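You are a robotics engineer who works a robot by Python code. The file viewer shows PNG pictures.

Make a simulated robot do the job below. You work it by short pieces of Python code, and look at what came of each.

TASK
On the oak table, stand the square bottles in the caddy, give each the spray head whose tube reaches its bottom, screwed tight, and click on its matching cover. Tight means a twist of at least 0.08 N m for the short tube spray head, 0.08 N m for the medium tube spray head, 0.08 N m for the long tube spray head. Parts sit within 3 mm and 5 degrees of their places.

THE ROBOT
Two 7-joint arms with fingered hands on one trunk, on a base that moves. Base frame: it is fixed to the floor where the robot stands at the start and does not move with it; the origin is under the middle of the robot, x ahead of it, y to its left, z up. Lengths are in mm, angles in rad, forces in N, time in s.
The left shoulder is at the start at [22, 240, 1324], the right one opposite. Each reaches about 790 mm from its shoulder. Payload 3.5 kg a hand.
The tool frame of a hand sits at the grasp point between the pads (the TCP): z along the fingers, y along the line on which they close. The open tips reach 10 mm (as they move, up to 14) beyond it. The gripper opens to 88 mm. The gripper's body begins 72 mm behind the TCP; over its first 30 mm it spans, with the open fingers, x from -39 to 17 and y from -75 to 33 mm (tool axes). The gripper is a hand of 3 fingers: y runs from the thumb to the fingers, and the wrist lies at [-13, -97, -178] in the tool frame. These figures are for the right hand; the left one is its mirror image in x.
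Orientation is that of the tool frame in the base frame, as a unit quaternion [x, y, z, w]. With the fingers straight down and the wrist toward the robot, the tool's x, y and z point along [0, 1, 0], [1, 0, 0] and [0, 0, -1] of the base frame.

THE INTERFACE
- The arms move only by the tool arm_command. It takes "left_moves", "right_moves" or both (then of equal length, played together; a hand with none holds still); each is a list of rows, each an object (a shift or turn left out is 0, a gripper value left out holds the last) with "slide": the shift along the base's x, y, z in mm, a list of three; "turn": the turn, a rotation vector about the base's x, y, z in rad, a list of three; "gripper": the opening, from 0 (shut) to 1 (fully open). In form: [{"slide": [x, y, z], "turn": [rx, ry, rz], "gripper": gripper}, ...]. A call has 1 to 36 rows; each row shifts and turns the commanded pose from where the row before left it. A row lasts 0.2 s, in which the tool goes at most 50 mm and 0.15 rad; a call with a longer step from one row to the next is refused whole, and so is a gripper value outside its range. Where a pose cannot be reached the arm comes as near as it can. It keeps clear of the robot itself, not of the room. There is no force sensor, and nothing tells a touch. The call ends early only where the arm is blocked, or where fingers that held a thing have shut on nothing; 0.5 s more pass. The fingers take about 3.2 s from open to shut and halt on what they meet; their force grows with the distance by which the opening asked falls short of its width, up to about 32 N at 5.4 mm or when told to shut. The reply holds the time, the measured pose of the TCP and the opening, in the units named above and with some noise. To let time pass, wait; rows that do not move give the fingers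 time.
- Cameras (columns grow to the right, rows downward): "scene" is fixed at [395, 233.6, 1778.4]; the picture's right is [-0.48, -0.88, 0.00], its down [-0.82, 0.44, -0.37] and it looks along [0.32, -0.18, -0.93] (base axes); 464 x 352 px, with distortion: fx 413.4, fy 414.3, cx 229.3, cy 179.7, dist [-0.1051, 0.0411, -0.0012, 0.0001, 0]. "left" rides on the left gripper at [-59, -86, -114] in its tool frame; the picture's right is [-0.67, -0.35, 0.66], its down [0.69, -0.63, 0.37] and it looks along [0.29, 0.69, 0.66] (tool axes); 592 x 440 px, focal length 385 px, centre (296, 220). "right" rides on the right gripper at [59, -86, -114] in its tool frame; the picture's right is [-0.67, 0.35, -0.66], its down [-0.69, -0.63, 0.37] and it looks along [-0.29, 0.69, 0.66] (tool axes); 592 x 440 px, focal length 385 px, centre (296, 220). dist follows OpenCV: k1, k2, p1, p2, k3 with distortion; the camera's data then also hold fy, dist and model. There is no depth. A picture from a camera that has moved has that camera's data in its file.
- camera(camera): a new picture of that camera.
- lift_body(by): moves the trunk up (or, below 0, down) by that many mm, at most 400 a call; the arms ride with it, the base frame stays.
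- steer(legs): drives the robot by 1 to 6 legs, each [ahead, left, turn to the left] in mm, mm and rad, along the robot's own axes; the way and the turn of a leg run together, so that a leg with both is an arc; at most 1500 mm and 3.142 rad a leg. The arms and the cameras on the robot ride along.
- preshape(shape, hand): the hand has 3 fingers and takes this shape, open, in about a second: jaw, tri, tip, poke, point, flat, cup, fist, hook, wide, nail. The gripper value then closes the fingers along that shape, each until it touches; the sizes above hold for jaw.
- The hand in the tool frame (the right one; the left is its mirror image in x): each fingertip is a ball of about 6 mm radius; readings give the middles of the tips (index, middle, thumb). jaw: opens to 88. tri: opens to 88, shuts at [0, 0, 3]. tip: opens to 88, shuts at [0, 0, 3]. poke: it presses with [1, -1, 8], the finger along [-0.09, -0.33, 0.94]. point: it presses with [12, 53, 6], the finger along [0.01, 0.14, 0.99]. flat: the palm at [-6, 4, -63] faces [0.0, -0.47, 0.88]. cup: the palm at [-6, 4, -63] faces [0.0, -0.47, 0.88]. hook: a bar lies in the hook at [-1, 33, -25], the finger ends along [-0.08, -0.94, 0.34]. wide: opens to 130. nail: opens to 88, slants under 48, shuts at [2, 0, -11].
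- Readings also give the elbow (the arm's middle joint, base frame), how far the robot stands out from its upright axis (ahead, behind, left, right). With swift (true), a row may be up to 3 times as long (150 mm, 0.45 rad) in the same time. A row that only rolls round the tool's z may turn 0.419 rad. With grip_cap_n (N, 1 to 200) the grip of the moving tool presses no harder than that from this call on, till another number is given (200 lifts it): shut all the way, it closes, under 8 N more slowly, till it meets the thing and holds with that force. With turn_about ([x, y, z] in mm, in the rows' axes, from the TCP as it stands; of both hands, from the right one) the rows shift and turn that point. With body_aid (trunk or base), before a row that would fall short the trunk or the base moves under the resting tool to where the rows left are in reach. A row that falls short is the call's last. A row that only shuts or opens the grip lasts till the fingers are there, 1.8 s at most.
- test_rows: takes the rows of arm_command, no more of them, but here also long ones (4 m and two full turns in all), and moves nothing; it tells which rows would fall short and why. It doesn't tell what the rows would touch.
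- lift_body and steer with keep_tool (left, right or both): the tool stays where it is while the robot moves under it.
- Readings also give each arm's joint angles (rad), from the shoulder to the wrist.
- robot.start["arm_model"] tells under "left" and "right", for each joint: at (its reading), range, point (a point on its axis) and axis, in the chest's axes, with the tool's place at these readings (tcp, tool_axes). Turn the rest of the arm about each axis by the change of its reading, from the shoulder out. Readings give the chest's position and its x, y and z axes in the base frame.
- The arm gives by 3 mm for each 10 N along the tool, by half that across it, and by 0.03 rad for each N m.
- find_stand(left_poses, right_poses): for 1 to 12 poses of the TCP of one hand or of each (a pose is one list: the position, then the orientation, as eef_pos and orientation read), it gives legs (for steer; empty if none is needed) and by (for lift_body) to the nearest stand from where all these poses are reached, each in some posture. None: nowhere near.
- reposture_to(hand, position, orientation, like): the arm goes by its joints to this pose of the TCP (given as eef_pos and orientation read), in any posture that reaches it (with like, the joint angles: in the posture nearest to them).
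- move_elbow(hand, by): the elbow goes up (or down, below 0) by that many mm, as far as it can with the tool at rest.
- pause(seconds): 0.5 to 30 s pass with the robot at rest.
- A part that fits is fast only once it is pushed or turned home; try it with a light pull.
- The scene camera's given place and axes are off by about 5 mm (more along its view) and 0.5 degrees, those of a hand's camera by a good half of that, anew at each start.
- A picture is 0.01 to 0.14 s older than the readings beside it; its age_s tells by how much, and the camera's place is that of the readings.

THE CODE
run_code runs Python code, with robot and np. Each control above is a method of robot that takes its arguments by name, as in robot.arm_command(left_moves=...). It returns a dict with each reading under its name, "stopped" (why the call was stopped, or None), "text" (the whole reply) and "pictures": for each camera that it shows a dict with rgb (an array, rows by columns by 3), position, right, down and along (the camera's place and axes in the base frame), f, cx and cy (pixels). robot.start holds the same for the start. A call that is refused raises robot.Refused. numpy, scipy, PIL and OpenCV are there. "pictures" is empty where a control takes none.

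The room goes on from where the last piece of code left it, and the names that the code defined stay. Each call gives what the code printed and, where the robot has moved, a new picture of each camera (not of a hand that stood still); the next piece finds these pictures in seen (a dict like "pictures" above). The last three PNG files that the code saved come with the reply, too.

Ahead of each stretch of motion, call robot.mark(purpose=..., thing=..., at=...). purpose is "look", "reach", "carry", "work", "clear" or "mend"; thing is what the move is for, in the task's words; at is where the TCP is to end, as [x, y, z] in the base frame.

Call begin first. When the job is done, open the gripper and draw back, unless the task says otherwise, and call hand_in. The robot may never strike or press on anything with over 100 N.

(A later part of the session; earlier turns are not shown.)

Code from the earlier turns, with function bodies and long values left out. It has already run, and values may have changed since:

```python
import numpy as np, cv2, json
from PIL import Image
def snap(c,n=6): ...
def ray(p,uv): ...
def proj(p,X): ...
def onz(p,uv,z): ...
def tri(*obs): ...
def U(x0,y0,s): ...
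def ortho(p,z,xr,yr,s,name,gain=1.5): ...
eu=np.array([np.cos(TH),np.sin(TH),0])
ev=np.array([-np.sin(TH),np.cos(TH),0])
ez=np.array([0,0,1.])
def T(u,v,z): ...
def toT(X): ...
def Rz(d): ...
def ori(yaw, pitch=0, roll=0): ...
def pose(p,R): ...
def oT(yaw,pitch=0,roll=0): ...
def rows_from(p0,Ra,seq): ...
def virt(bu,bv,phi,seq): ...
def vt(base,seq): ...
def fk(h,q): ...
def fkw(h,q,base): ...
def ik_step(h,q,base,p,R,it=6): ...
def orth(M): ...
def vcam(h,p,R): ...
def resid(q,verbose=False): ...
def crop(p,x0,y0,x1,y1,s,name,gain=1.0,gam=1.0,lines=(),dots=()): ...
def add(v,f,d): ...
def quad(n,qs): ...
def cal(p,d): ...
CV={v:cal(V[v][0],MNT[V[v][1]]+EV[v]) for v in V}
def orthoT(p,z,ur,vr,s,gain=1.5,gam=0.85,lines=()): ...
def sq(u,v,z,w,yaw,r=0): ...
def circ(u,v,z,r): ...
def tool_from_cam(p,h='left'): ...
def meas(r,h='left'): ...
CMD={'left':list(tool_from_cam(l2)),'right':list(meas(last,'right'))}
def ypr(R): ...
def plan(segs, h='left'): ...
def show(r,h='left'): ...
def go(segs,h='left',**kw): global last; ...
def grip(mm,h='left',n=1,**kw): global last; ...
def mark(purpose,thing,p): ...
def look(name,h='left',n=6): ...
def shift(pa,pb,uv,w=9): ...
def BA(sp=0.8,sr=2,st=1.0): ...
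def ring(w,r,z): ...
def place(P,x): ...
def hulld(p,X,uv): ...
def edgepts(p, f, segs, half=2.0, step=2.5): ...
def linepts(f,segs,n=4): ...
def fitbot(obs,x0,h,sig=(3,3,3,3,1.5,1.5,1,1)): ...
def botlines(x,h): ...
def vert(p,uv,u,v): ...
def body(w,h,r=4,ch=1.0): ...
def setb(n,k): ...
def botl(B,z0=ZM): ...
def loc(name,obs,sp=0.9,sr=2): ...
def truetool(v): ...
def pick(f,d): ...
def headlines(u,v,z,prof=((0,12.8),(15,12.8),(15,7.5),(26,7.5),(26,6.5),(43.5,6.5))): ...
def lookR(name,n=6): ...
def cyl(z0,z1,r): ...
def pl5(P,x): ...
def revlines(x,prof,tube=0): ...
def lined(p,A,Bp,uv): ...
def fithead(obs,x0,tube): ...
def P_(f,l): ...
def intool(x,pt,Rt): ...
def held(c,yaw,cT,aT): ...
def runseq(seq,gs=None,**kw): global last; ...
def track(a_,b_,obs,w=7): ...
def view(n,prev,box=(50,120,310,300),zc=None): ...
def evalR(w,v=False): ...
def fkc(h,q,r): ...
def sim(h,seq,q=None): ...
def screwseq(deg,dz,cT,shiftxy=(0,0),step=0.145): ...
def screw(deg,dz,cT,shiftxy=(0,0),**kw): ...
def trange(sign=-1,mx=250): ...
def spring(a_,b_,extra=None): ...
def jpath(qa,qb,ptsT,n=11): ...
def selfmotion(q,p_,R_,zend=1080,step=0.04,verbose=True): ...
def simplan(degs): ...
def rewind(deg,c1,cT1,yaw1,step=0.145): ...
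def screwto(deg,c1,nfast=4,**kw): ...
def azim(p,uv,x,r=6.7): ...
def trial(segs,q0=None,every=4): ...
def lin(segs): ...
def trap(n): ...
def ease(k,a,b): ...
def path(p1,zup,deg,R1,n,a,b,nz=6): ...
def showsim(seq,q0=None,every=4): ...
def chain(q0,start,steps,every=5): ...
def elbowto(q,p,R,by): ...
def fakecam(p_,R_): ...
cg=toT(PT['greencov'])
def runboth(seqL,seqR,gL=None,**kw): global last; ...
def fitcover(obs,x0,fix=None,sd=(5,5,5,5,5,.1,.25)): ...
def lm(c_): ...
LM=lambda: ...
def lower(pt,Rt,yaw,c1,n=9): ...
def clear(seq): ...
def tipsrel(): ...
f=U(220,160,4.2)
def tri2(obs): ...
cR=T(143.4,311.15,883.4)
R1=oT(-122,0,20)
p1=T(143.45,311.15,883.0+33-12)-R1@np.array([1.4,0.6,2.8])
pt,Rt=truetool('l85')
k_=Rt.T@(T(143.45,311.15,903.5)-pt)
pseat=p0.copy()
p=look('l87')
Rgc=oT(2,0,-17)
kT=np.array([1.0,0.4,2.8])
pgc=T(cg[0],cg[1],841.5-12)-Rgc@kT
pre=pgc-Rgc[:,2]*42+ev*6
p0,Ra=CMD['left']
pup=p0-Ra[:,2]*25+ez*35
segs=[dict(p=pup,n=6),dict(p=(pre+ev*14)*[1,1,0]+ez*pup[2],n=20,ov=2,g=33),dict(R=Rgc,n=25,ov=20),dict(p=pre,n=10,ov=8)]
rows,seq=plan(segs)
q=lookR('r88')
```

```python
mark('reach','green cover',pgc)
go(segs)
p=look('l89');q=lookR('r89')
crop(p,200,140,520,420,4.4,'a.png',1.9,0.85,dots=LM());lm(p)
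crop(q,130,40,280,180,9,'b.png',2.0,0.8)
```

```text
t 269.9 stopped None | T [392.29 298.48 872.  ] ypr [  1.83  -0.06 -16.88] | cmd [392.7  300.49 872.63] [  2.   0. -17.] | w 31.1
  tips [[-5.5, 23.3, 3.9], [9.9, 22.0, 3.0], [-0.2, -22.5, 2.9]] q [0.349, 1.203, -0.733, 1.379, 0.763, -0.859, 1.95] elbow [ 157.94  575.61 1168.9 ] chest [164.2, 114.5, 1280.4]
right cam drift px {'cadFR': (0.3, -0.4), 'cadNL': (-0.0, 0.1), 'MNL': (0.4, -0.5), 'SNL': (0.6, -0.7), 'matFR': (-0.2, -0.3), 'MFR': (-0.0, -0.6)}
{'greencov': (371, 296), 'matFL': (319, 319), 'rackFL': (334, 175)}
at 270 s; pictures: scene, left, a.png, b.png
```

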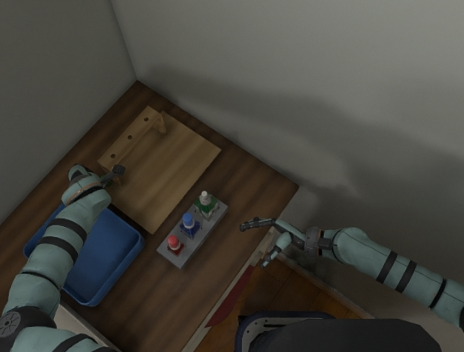

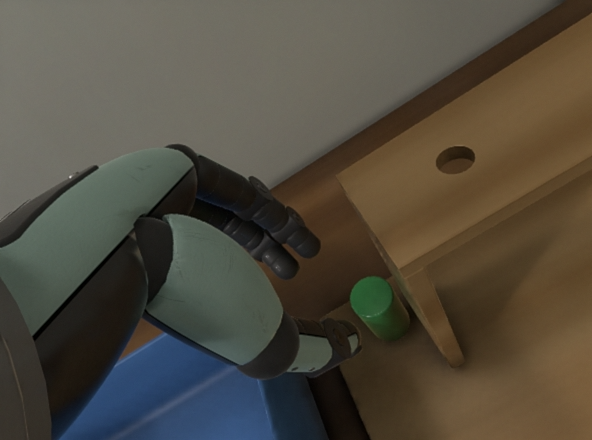

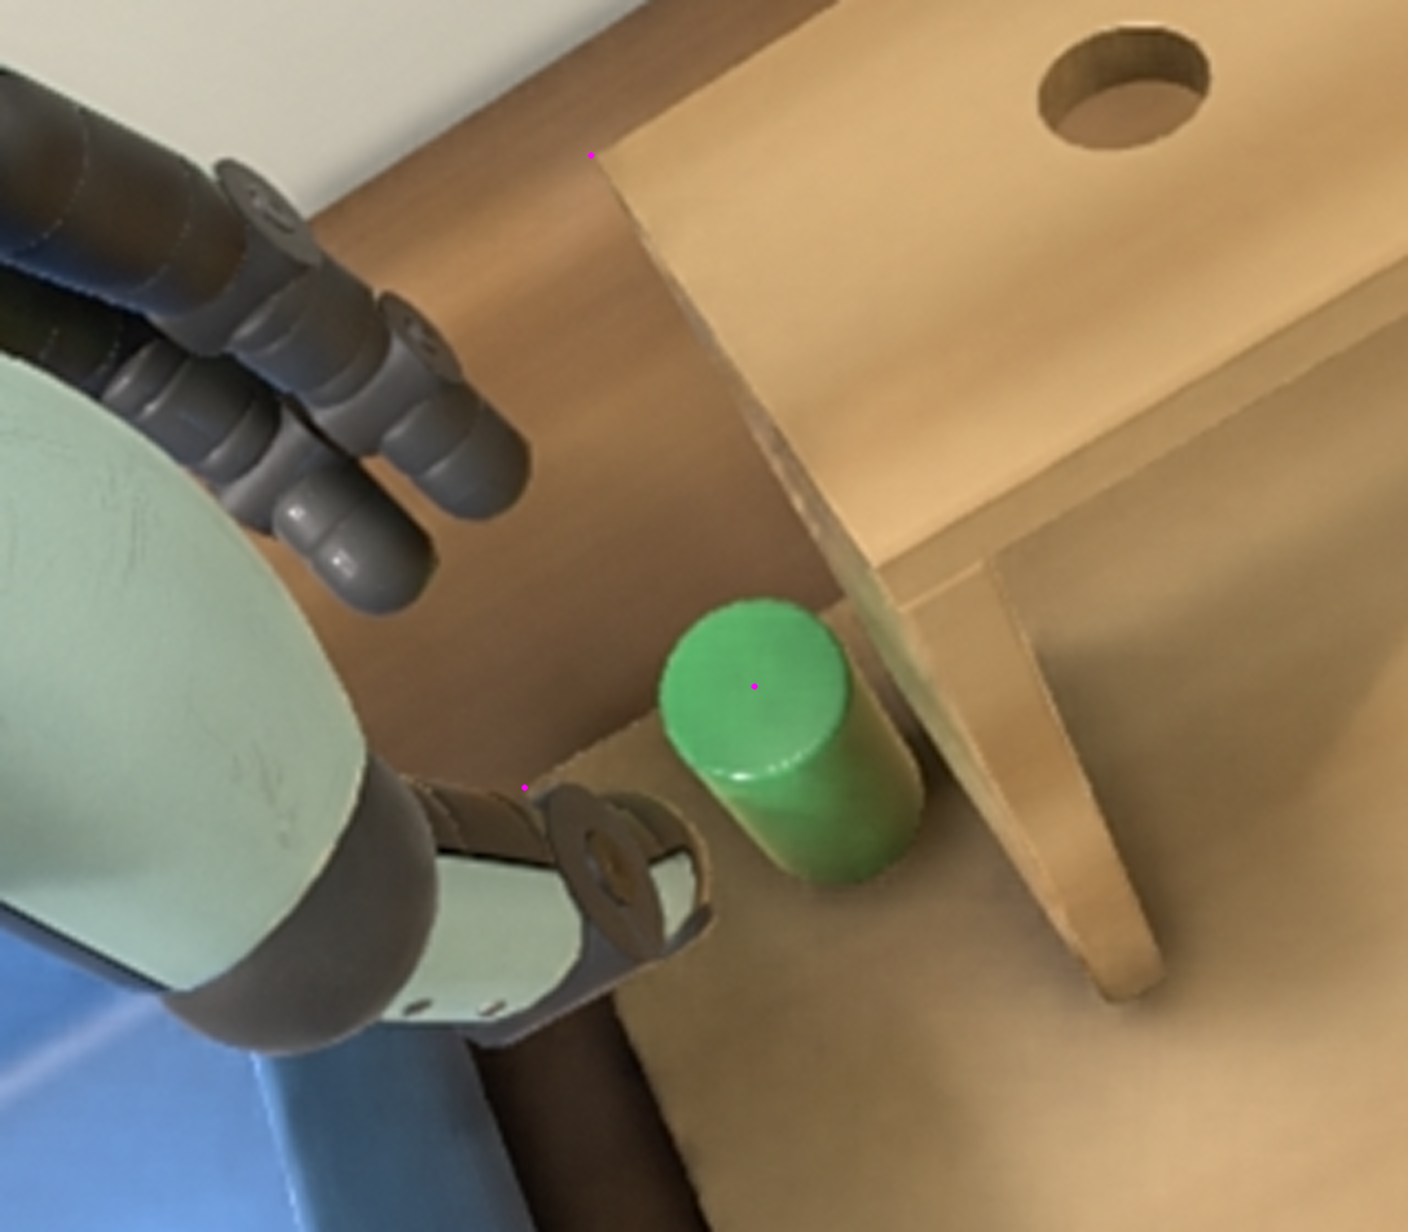

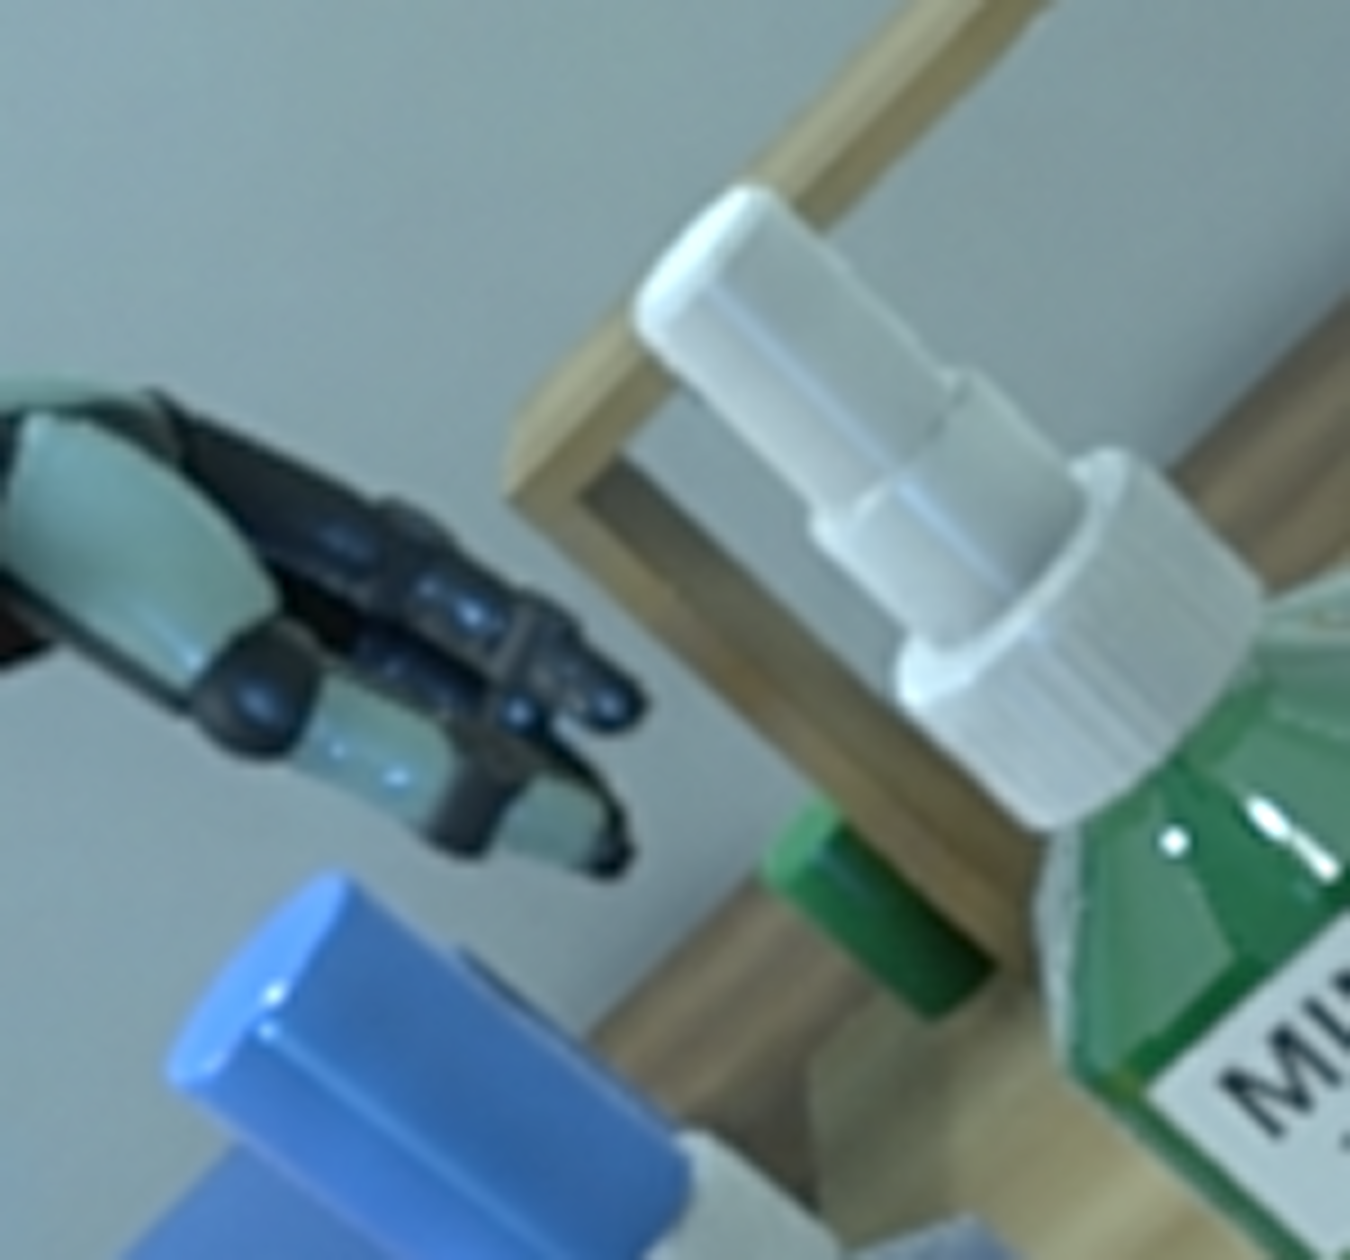

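```python
f=U(200,140,4.4)
x=fitcover([(p,[f(*a) for a in[(660,695),(675,645),(715,610),(765,598),(810,611),(842,648),(880,712),(915,775),(922,805),(900,855),(850,885),(805,881),(760,845),(700,778),(668,735)]])],[cg[0],cg[1],808.3],sd=(2,2,1.5,.2,.2,.05,.15))
pt,Rt=truetool('l89');print(toT(pt),ypr(Rt))
print('leg foot',toT(onz(p,f(1112,1002),x[2])),'top near',toT(onz(p,f(877,568),x[2]+100.2)),'top far',toT(onz(p,f(593,156),x[2]+100.2)))
CMD['left']=[pt,CMD['left'][1]]
pgc=T(x[0],x[1],x[2]+33-11)-Rgc@kT
assert np.linalg.norm(x[:2]-cg[:2])<2
go([dict(p=pgc,n=7,g=28)])
p=look('l90');q=lookR('r90')
crop(p,200,140,520,420,4.4,'a.png',1.9,0.85,dots=LM());lm(p)
crop(q,130,40,280,180,9,'b.png',2.0,0.8)
```

```text
cover u v z tu tv r h [392.88 282.64 810.04   0.07   0.05  10.01  33.14] sd [0.48 0.11 0.96 0.18 0.21 0.05 0.16] rms 0.21
[391.76 299.13 872.08] [  1.93  -0.02 -16.89]
leg foot [359.54 268.57 810.04] top near [357.75 268.89 910.24] top far [400.98 268.98 910.24]
t 271.6 stopped None | T [392.35 283.41 835.2 ] ypr [  1.83  -0.06 -16.88] | cmd [392.48 282.49 835.01] [  2.   0. -17.] | w 28.2
  tips [[-5.4, 20.3, 4.2], [10.3, 19.5, 3.3], [0.0, -20.0, 1.9]] q [0.391, 1.075, -0.754, 1.225, 0.689, -0.806, 1.913] elbow [ 149.73  550.29 1142.6 ] chest [164.2, 114.5, 1280.4]
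right cam drift px {'cadFR': (0.0, -0.3), 'cadNL': (-0.3, 0.4), 'MNL': (0.2, -0.5), 'SNL': (0.5, -0.7), 'matFR': (-0.4, -0.1), 'MFR': (-0.1, -0.4)}
{'greencov': (311, 279), 'matFL': (265, 309), 'rackFL': (242, 124)}
at 272 s; pictures: scene, left, a.png, b.png
```

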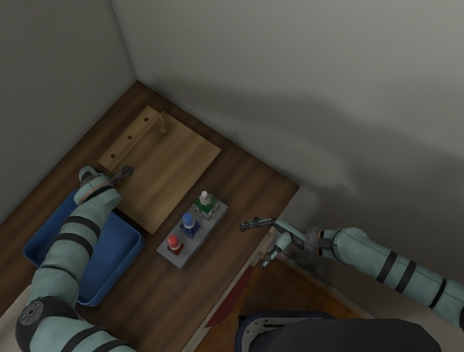

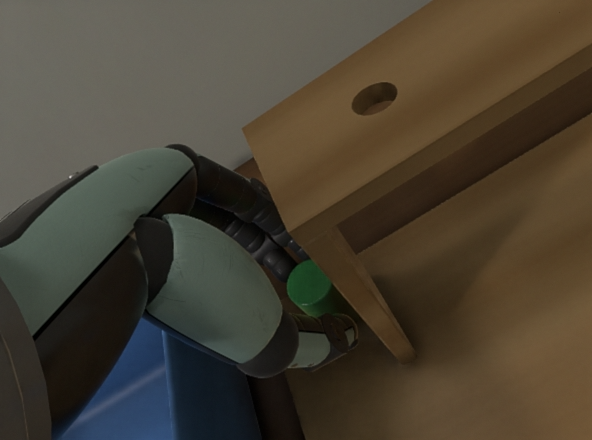

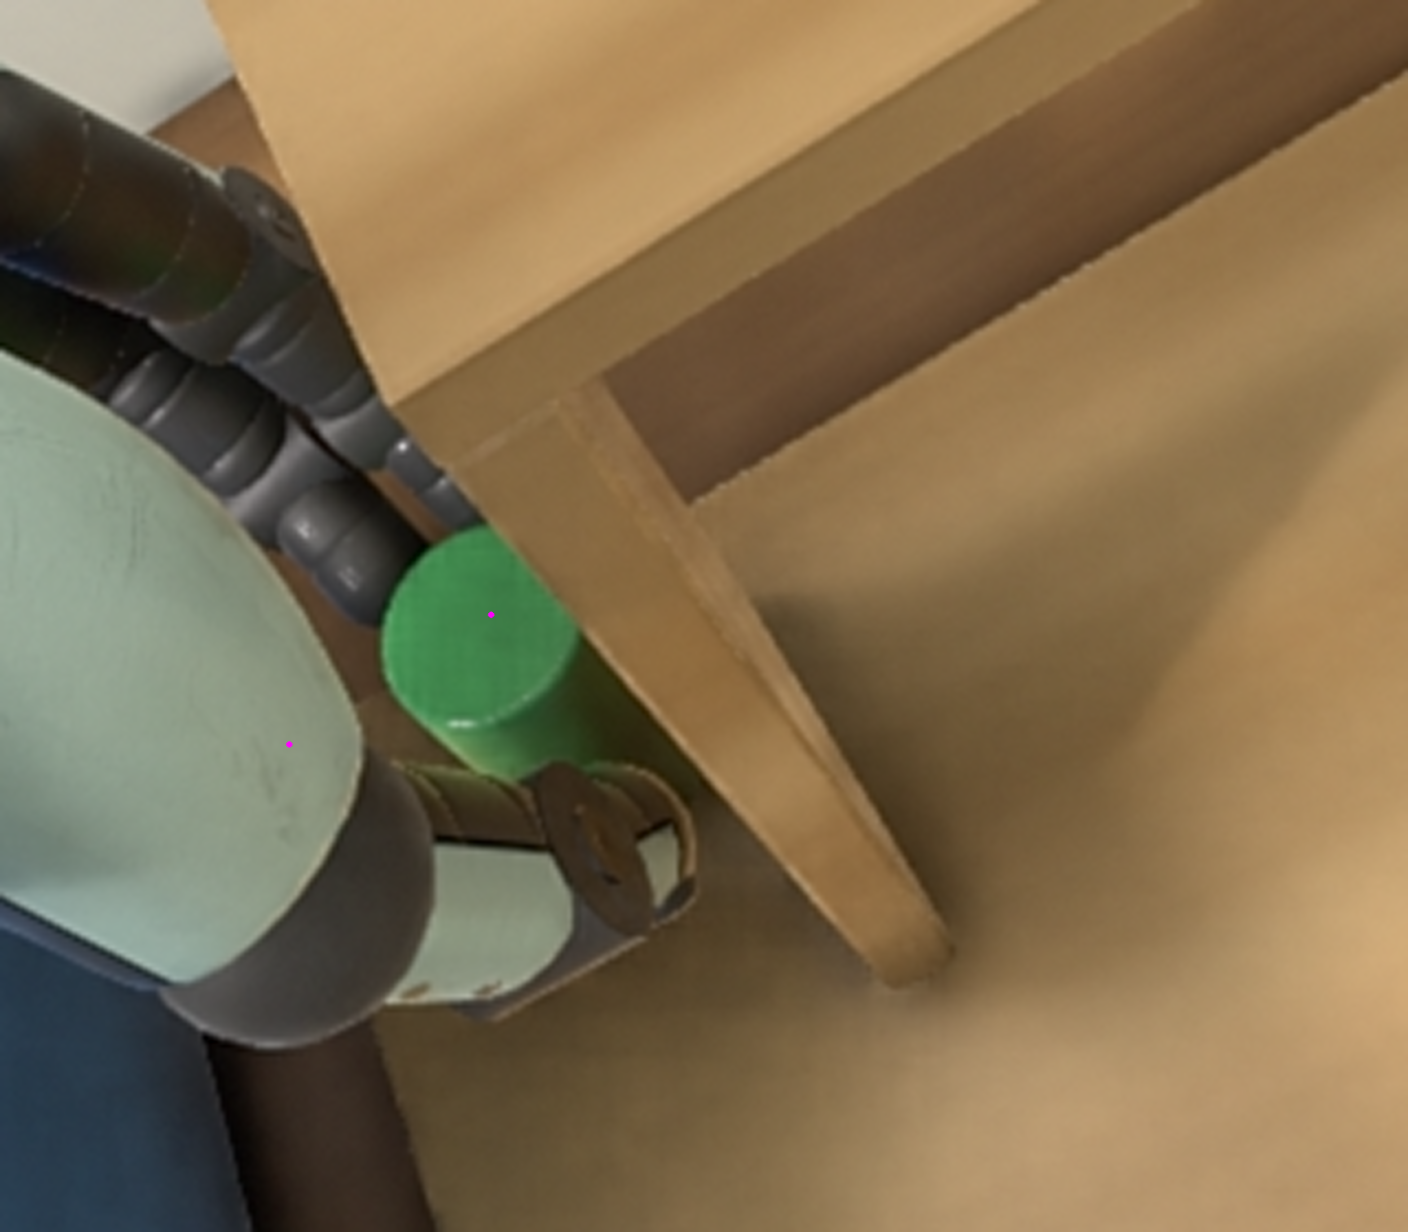

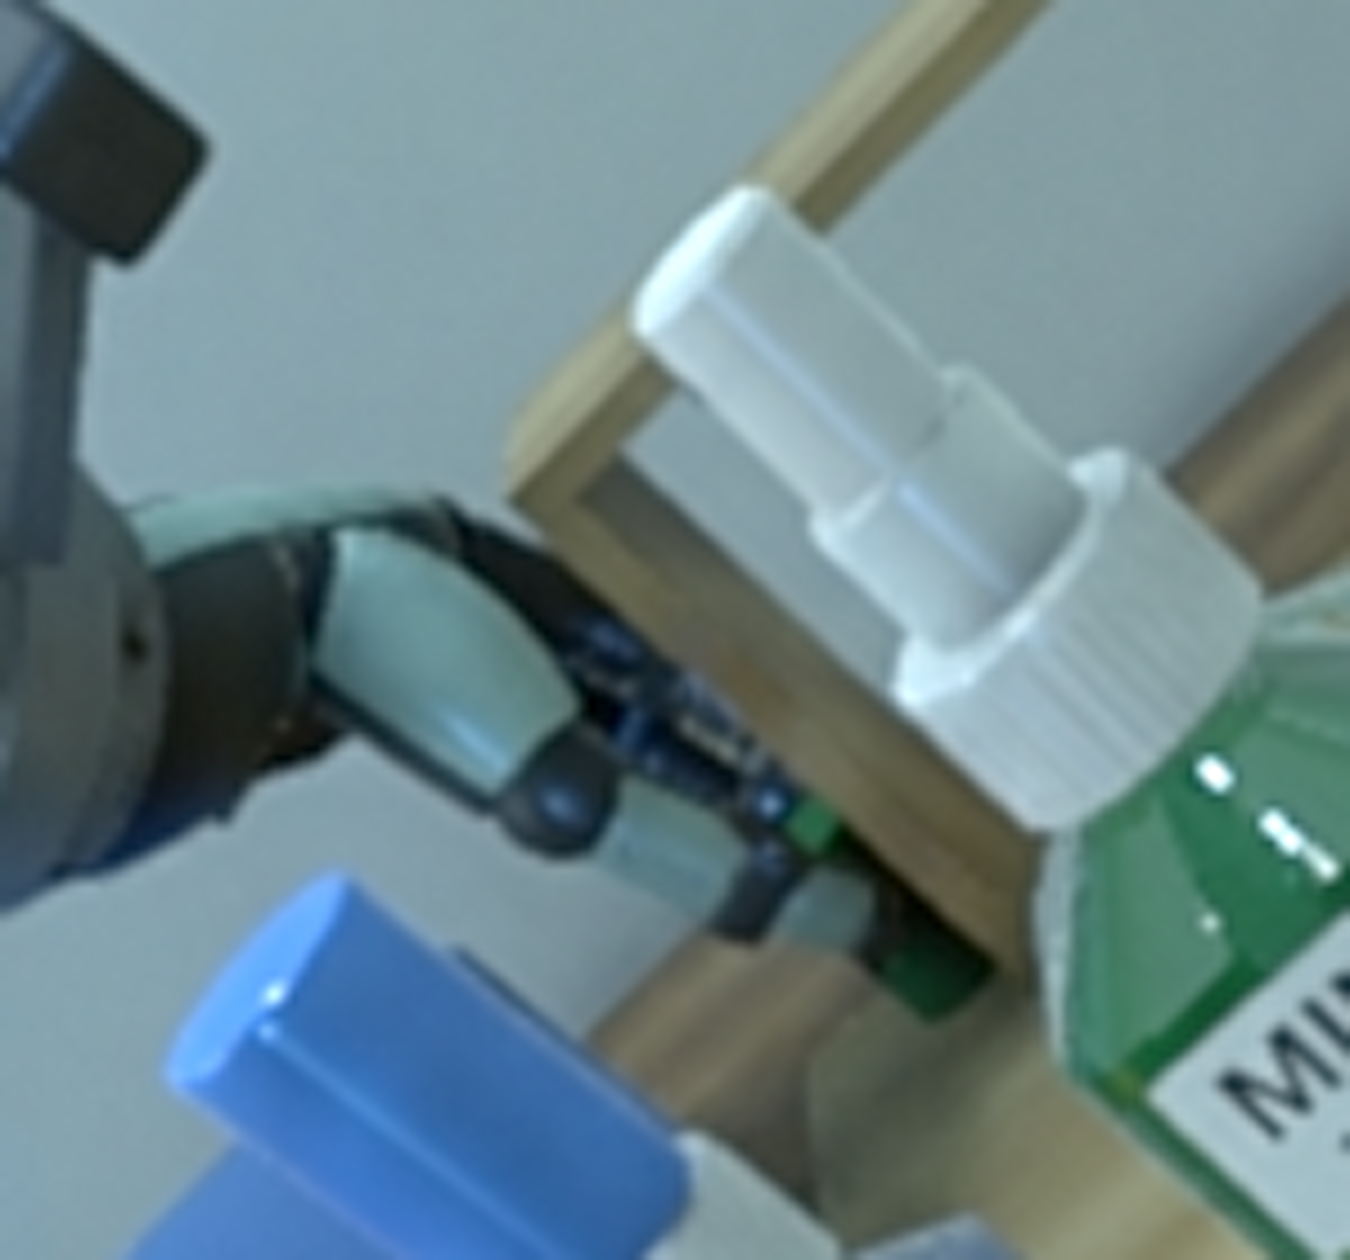

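```python
x=fitcover([(p,[f(*a) for a in[(382,645),(392,596),(425,552),(470,527),(395,690),(440,738),(480,772)]])],[cg[0],cg[1],809],sd=(2,2,.7,.2,.2,.05,.15))
pt,Rt=truetool('l90');d=(T(x[0],x[1],0)-(pt+Rt@kT))*[1,1,0];print(d@eu,d@ev,'tips below top',x[2]+33-(pt+Rt@kT)[2])
if abs(d@ev)<1.2 and abs(d@eu)<2:
    grip(0,grip_cap_n=12)
    p=look('l91');q=lookR('r91')
    crop(p,200,140,520,420,4.4,'a.png',1.9,0.85)
    crop(q,130,40,280,180,9,'b.png',2.0,0.8)
```

```text
cover u v z tu tv r h [393.39 283.32 809.02   0.01  -0.    10.    33.1 ] sd [0.54 0.24 0.66 0.2  0.2  0.05 0.15] rms 0.21
0.20821739424897287 -0.8304526917567431 tips below top 9.441312279834392
t 273.1 stopped None | T [392.26 283.45 835.2 ] ypr [  1.83  -0.06 -16.88] | cmd [392.48 282.49 835.01] [  2.   0. -17.] | w 12.0
  tips [[-5.6, 10.1, 4.3], [10.7, 11.0, 3.3], [-0.2, -14.9, 2.8]] q [0.391, 1.075, -0.754, 1.227, 0.689, -0.806, 1.913] elbow [ 149.26  551.4  1143.2 ] chest [164.1, 114.5, 1280.4]
right cam drift px {'cadFR': (0.1, -0.3), 'cadNL': (0.0, 0.0), 'MNL': (0.4, -0.5), 'SNL': (0.6, -0.7), 'matFR': (-0.2, 0.0), 'MFR': (0.0, -0.4)}
at 273 s; pictures: scene, left, a.png, b.png
```

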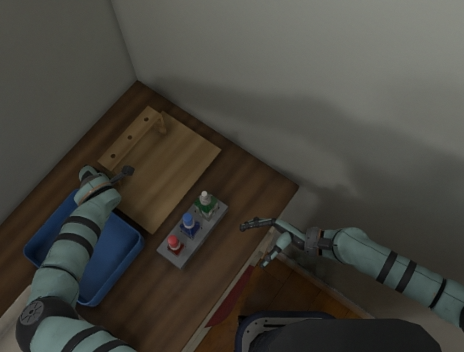

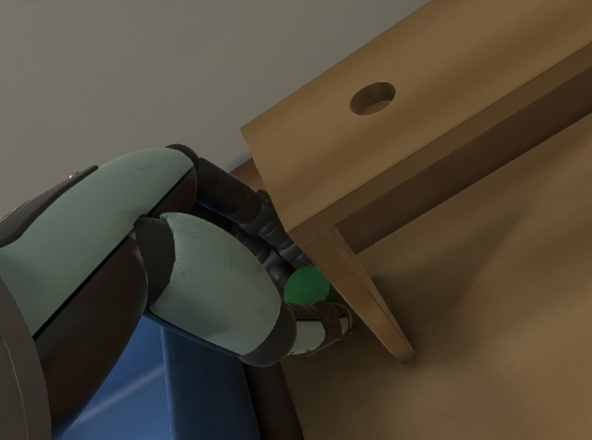

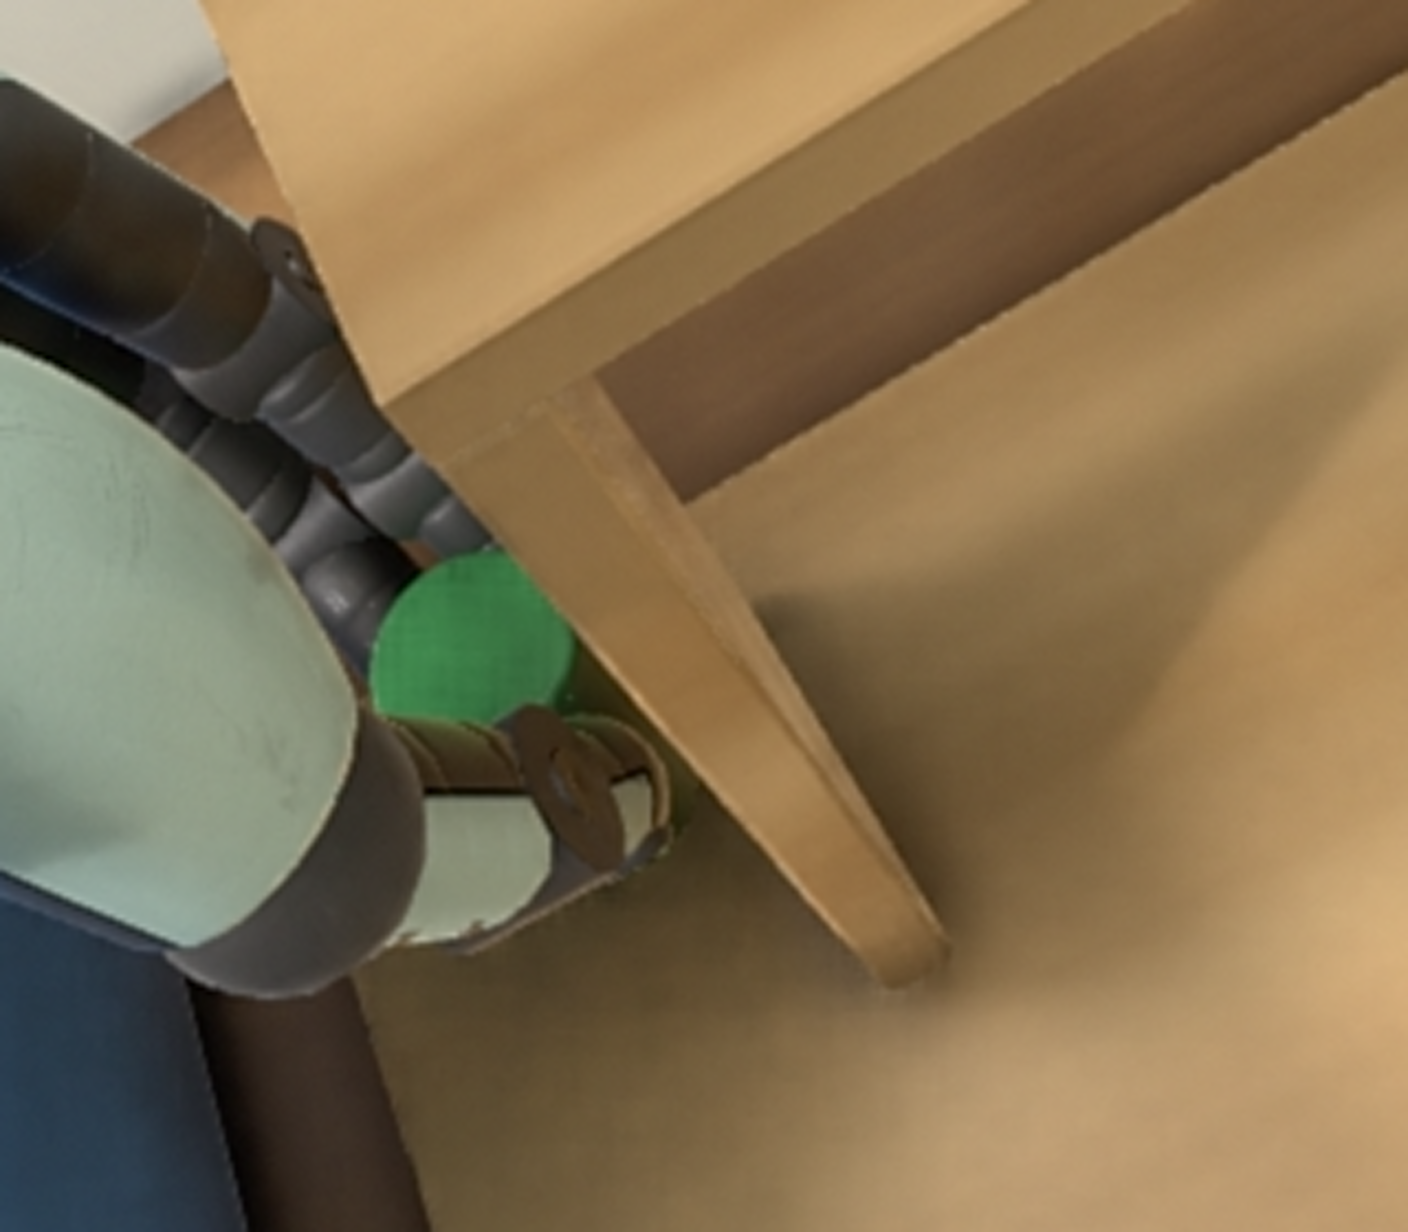

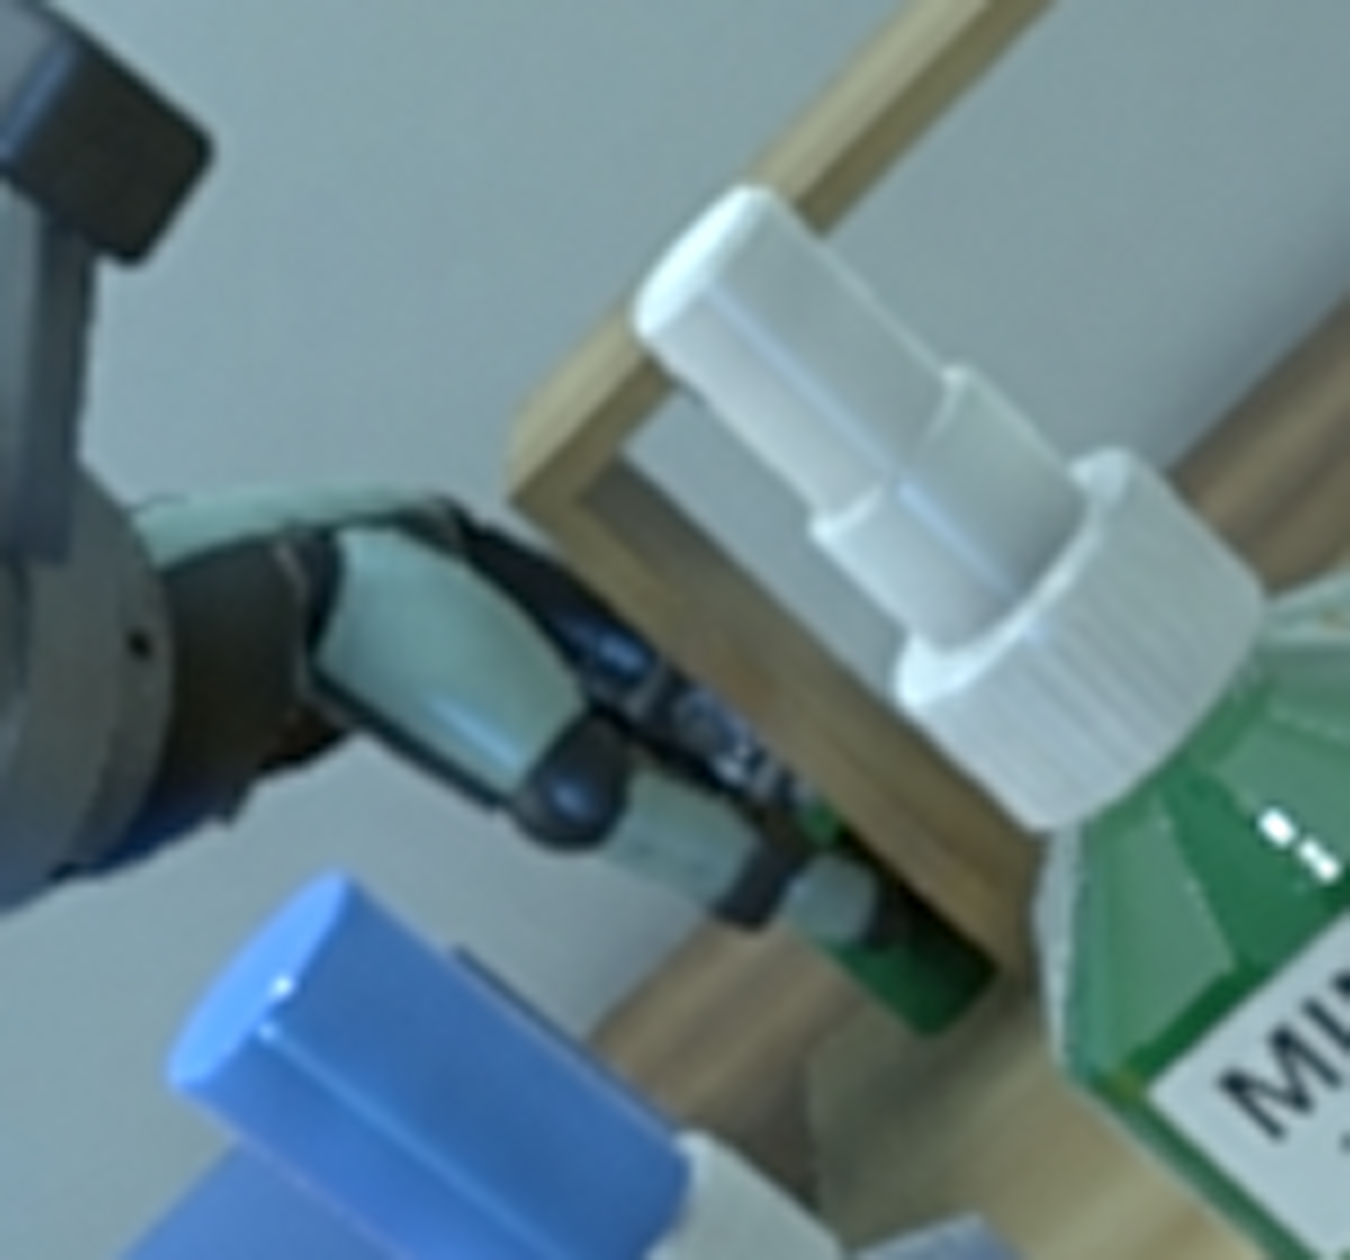

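```python
p0,Ra=CMD['left']
aT=Ra.T@(-ez);cT=np.array([1.3,-1,2.8])+aT*23.5
for yb in(-45,-30,-15,0):
    p1,R1=held(T(142.9,195.3,952.5),yb,cT,aT)
    pa=p0-Ra[:,2]*(986-p0[2])/np.cos(np.radians(17))
    segs=[dict(p=pa,n=10),dict(p=p1*[1,1,0]+ez*pa[2],R=R1,n=14,ov=5),dict(p=p1,n=4,ov=4)]
    seq=plan(segs)[1];rs=sim('left',seq);print(yb,rs[-1],max(o[0][5] for o in rs))
    if max(o[0][5] for o in rs)<-0.5: break
clear(seq)
print([toT(s_[0]+s_[1]@cT).round().tolist() for s_ in seq])
mark('carry','green cover',p1-ez*37)
go(segs)
p=look('l92');q=lookR('r92')
crop(p,220,200,560,440,4.2,'a.png',1.8,0.85,dots=LM());lm(p)
crop(q,130,0,290,150,8,'b.png',2.0,0.8)
```

```text
-45 (array([ 0.41,  1.34, -0.76,  2.16,  0.9 , -1.02,  1.68]), array([ 166.86,  583.78, 1212.06]), array([ 120.15,  308.19, 1145.41])) -0.7993836104052142
cam [186.  13.]; tipF [44. 18.]; tipT [44. 18.]; thumbbase [111.  18.]; wrist [228.  18.]; 
[[391.0, 284.0, 812.0], [391.0, 287.0, 823.0], [391.0, 292.0, 840.0], [391.0, 299.0, 861.0], [391.0, 306.0, 884.0], [387.0, 311.0, 907.0], [378.0, 313.0, 928.0], [363.0, 310.0, 945.0], [343.0, 303.0, 956.0], [320.0, 291.0, 959.0], [294.0, 277.0, 959.0], [266.0, 262.0, 959.0], [239.0, 247.0, 959.0], [213.0, 233.0, 959.0], [189.0, 221.0, 959.0], [170.0, 210.0, 958.0], [155.0, 202.0, 956.0], [146.0, 197.0, 954.0], [143.0, 195.0, 952.0]]
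t 277.2 stopped None | T [143.39 195.47 979.3 ] ypr [-44.78  -0.15 -16.94] | cmd [143.31 194.29 979.06] [-45.   0. -17.] | w 11.8
  tips [[-5.1, 10.7, 3.6], [10.7, 11.0, 3.3], [-0.2, -15.4, 2.2]] q [0.421, 1.344, -0.764, 2.175, 0.906, -1.031, 1.693] elbow [ 165.39  584.59 1214.8 ] chest [164.2, 114.0, 1280.7]
right cam drift px {'cadFR': (-0.0, -0.2), 'cadNL': (-0.3, 0.2), 'MNL': (0.2, -0.3), 'SNL': (0.4, -0.4), 'matFR': (-0.3, -0.2), 'MFR': (0.1, -0.2)}
{'LFL': (364, 403), 'LFR': (379, 342), 'LNL': (428, 426), 'LNR': (440, 358), 'MFR': (359, 438), 'bluecov': (245, 290), 'cadFR': (367, 320), 'cadNR': (467, 342), 'cadNRb': (471, 355), 'greencov': (110, 396), 'matFL': (104, 432), 'matFR': (225, 200), 'matNR': (371, 207), 'rackFL': (49, 358), 'rackFR': (159, 181), 'rackNR': (188, 182), 'redcov': (192, 284)}
at 277 s; pictures: scene, left, a.png, b.png
```

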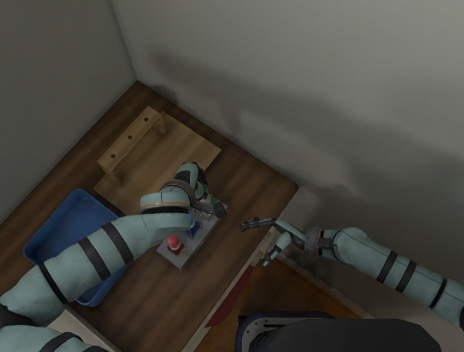

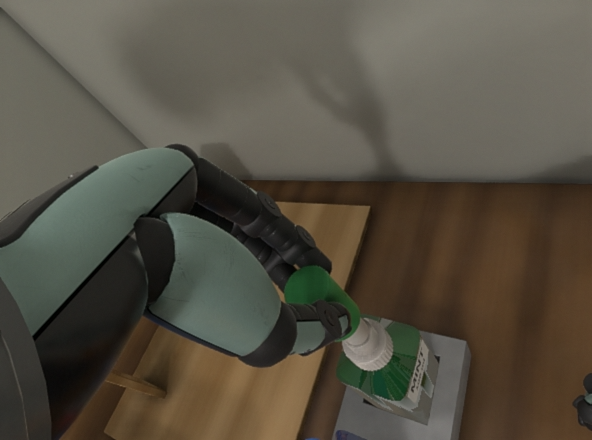

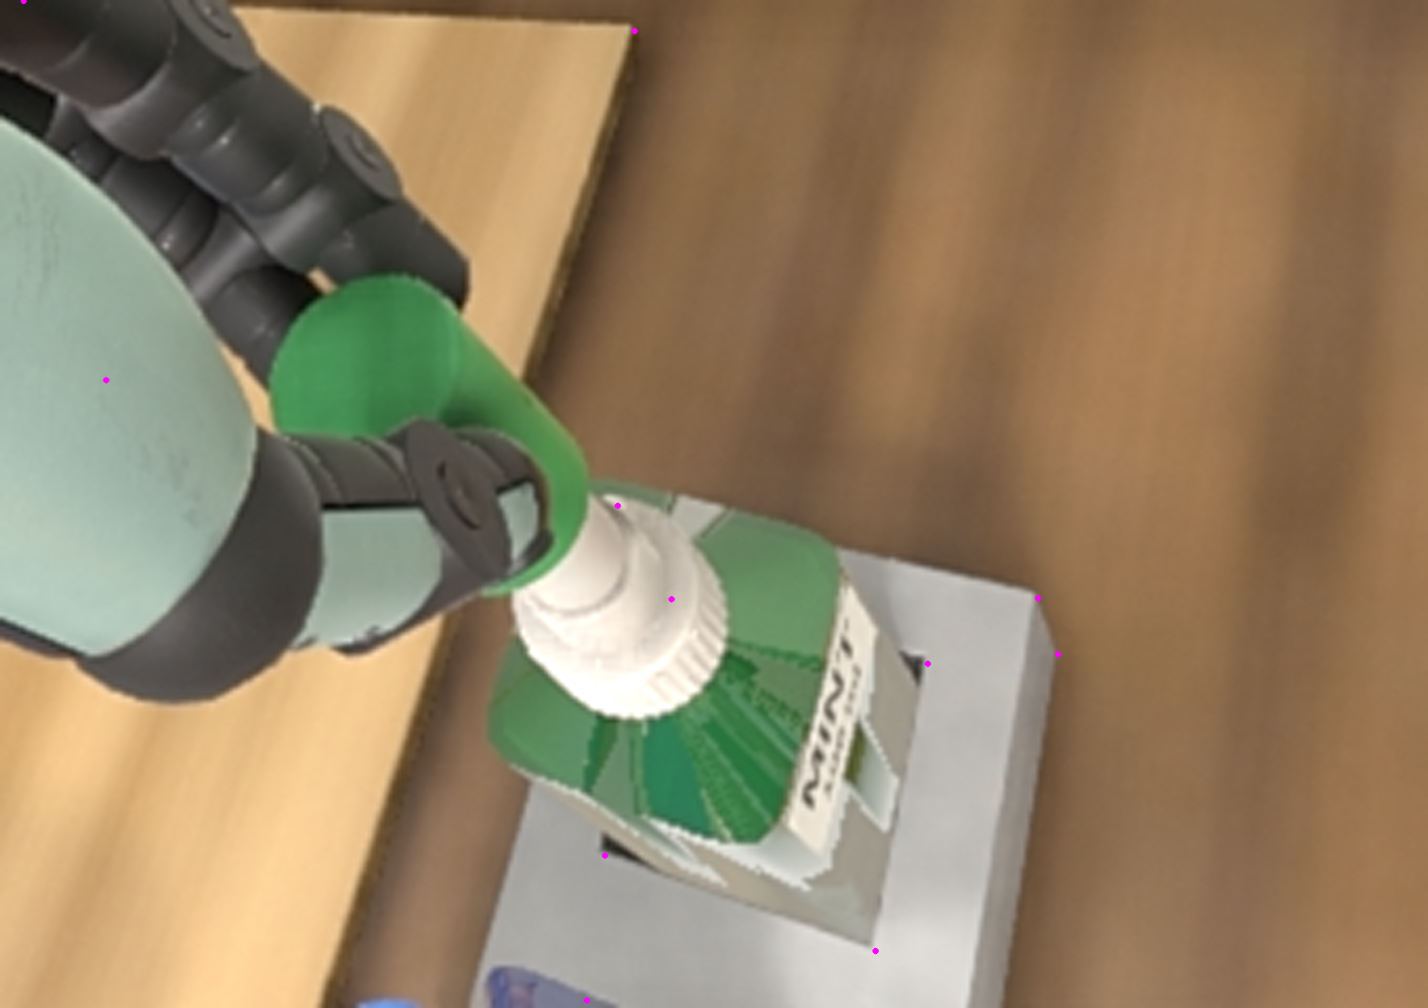

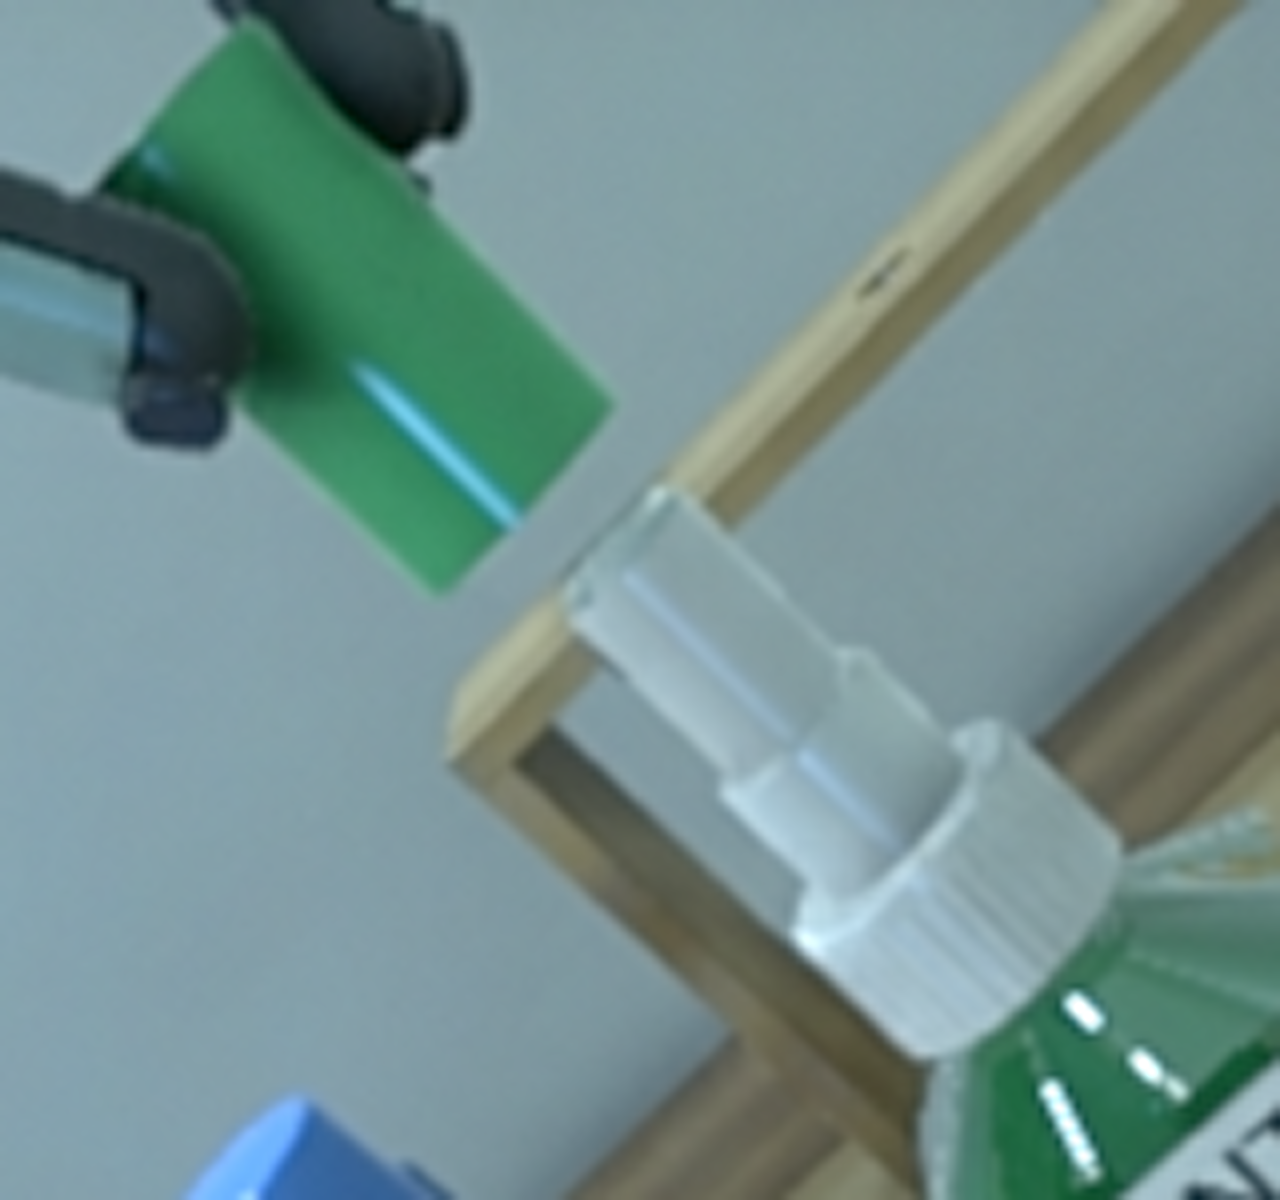

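```python
f=U(220,200,4.2);g=U(130,0,8)
p=loc('l92',pick(f,{'matNR':(632,25),'cadNR':(1035,594),'LNR':(924,658),'LFL':(600,851),'LNL':(872,948)}),sp=1.5,sr=4);q=CV['r92']
xc=fitcover([(p,[f(*a) for a in[(271,385),(285,335),(325,295),(385,275),(425,284),(460,314),(520,380),(570,437),(588,480),(580,535),(548,572),(500,596),(277,425)]]),
 (q,[g(*a) for a in[(103,185),(170,98),(248,18),(450,228),(530,313),(612,405),(575,460),(520,525),(470,578),(438,597),(350,513),(265,432)]])],[143,195,952],sd=(5,5,5,15,15,.05,.15))
xh=fithead([('collar',p,[f(*a) for a in[(630,499),(665,515),(700,550),(722,590),(726,630),(705,685),(660,713),(615,715),(570,690),(528,650),(513,605)]]),
 ('collar',q,[g(*a) for a in[(790,940),(840,992),(890,1036),(925,1058),(1000,1020),(1075,940),(1124,855),(1065,782),(995,718)]]),('act',q,[g(*a) for a in[(563,605),(620,672),(700,750),(672,484),(750,556),(820,632),(605,538)]])],[143,195.3,901.5],68)
pt,Rt=truetool('l92');cT,aT=intool(xc,pt,Rt);top=np.ravel(pl5([0,0,43.5],xh));print(toT(pt),ypr(Rt),cT,np.degrees(np.arcsin(aT[:2])),'head top',toT(top))
```

```text
l92 loc [ 0.62  0.54  1.02 -1.83  0.38 -0.64] rms 0.14
cover u v z tu tv r h [142.1  197.17 951.64   0.51   2.34  10.05  33.1 ] sd [0.18 0.18 0.13 0.53 0.64 0.06 0.12] rms 0.53
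head u v z tu tv rc ra L [142.84 194.86 901.39  -0.34  -0.22  12.04   6.58  68.  ] sd [0.18 0.14 0.17 0.41 1.16 0.07 0.1  0.6 ] rms 0.43
[142.92 195.02 979.31] [-44.77  -0.44 -17.06] [ 9.03 -1.9  26.18] [15.77 -1.59] head top [142.67 195.12 944.89]
at 277 s; pictures: none, as the robot has not moved
```

```python
cGc=T(142.75,195.0,915.4)
seq=lower(pt,Rt,None,cGc,10)
runseq(seq)
p=look('l93');q=lookR('r93')
crop(p,220,200,560,440,4.2,'a.png',1.8,0.85)
crop(q,150,10,310,160,8,'b.png',2.0,0.8,lines=revlines([*toT(cGc),0,0],((0,10),(33,10))))
```

```text
t 279.5 stopped None | T [142.76 193.67 942.7 ] ypr [-45.3    1.95 -15.67] | cmd [142.44 193.09 943.09] [-45.36   1.66 -15.77] | w 11.8
  tips [[-5.1, 10.7, 3.6], [10.7, 11.0, 3.3], [-0.2, -15.4, 2.2]] q [0.361, 1.25, -0.784, 2.117, 0.74, -1.018, 1.698] elbow [ 160.42  581.08 1185.2 ] chest [163.8, 114.1, 1280.7]
right cam drift px {'cadFR': (-0.0, -0.4), 'cadNL': (0.2, -0.3), 'MNL': (0.3, -0.2), 'SNL': (0.6, -0.5), 'matFR': (0.0, 0.1), 'MFR': (0.2, -0.3)}
at 280 s; pictures: scene, left, a.png, b.png
```

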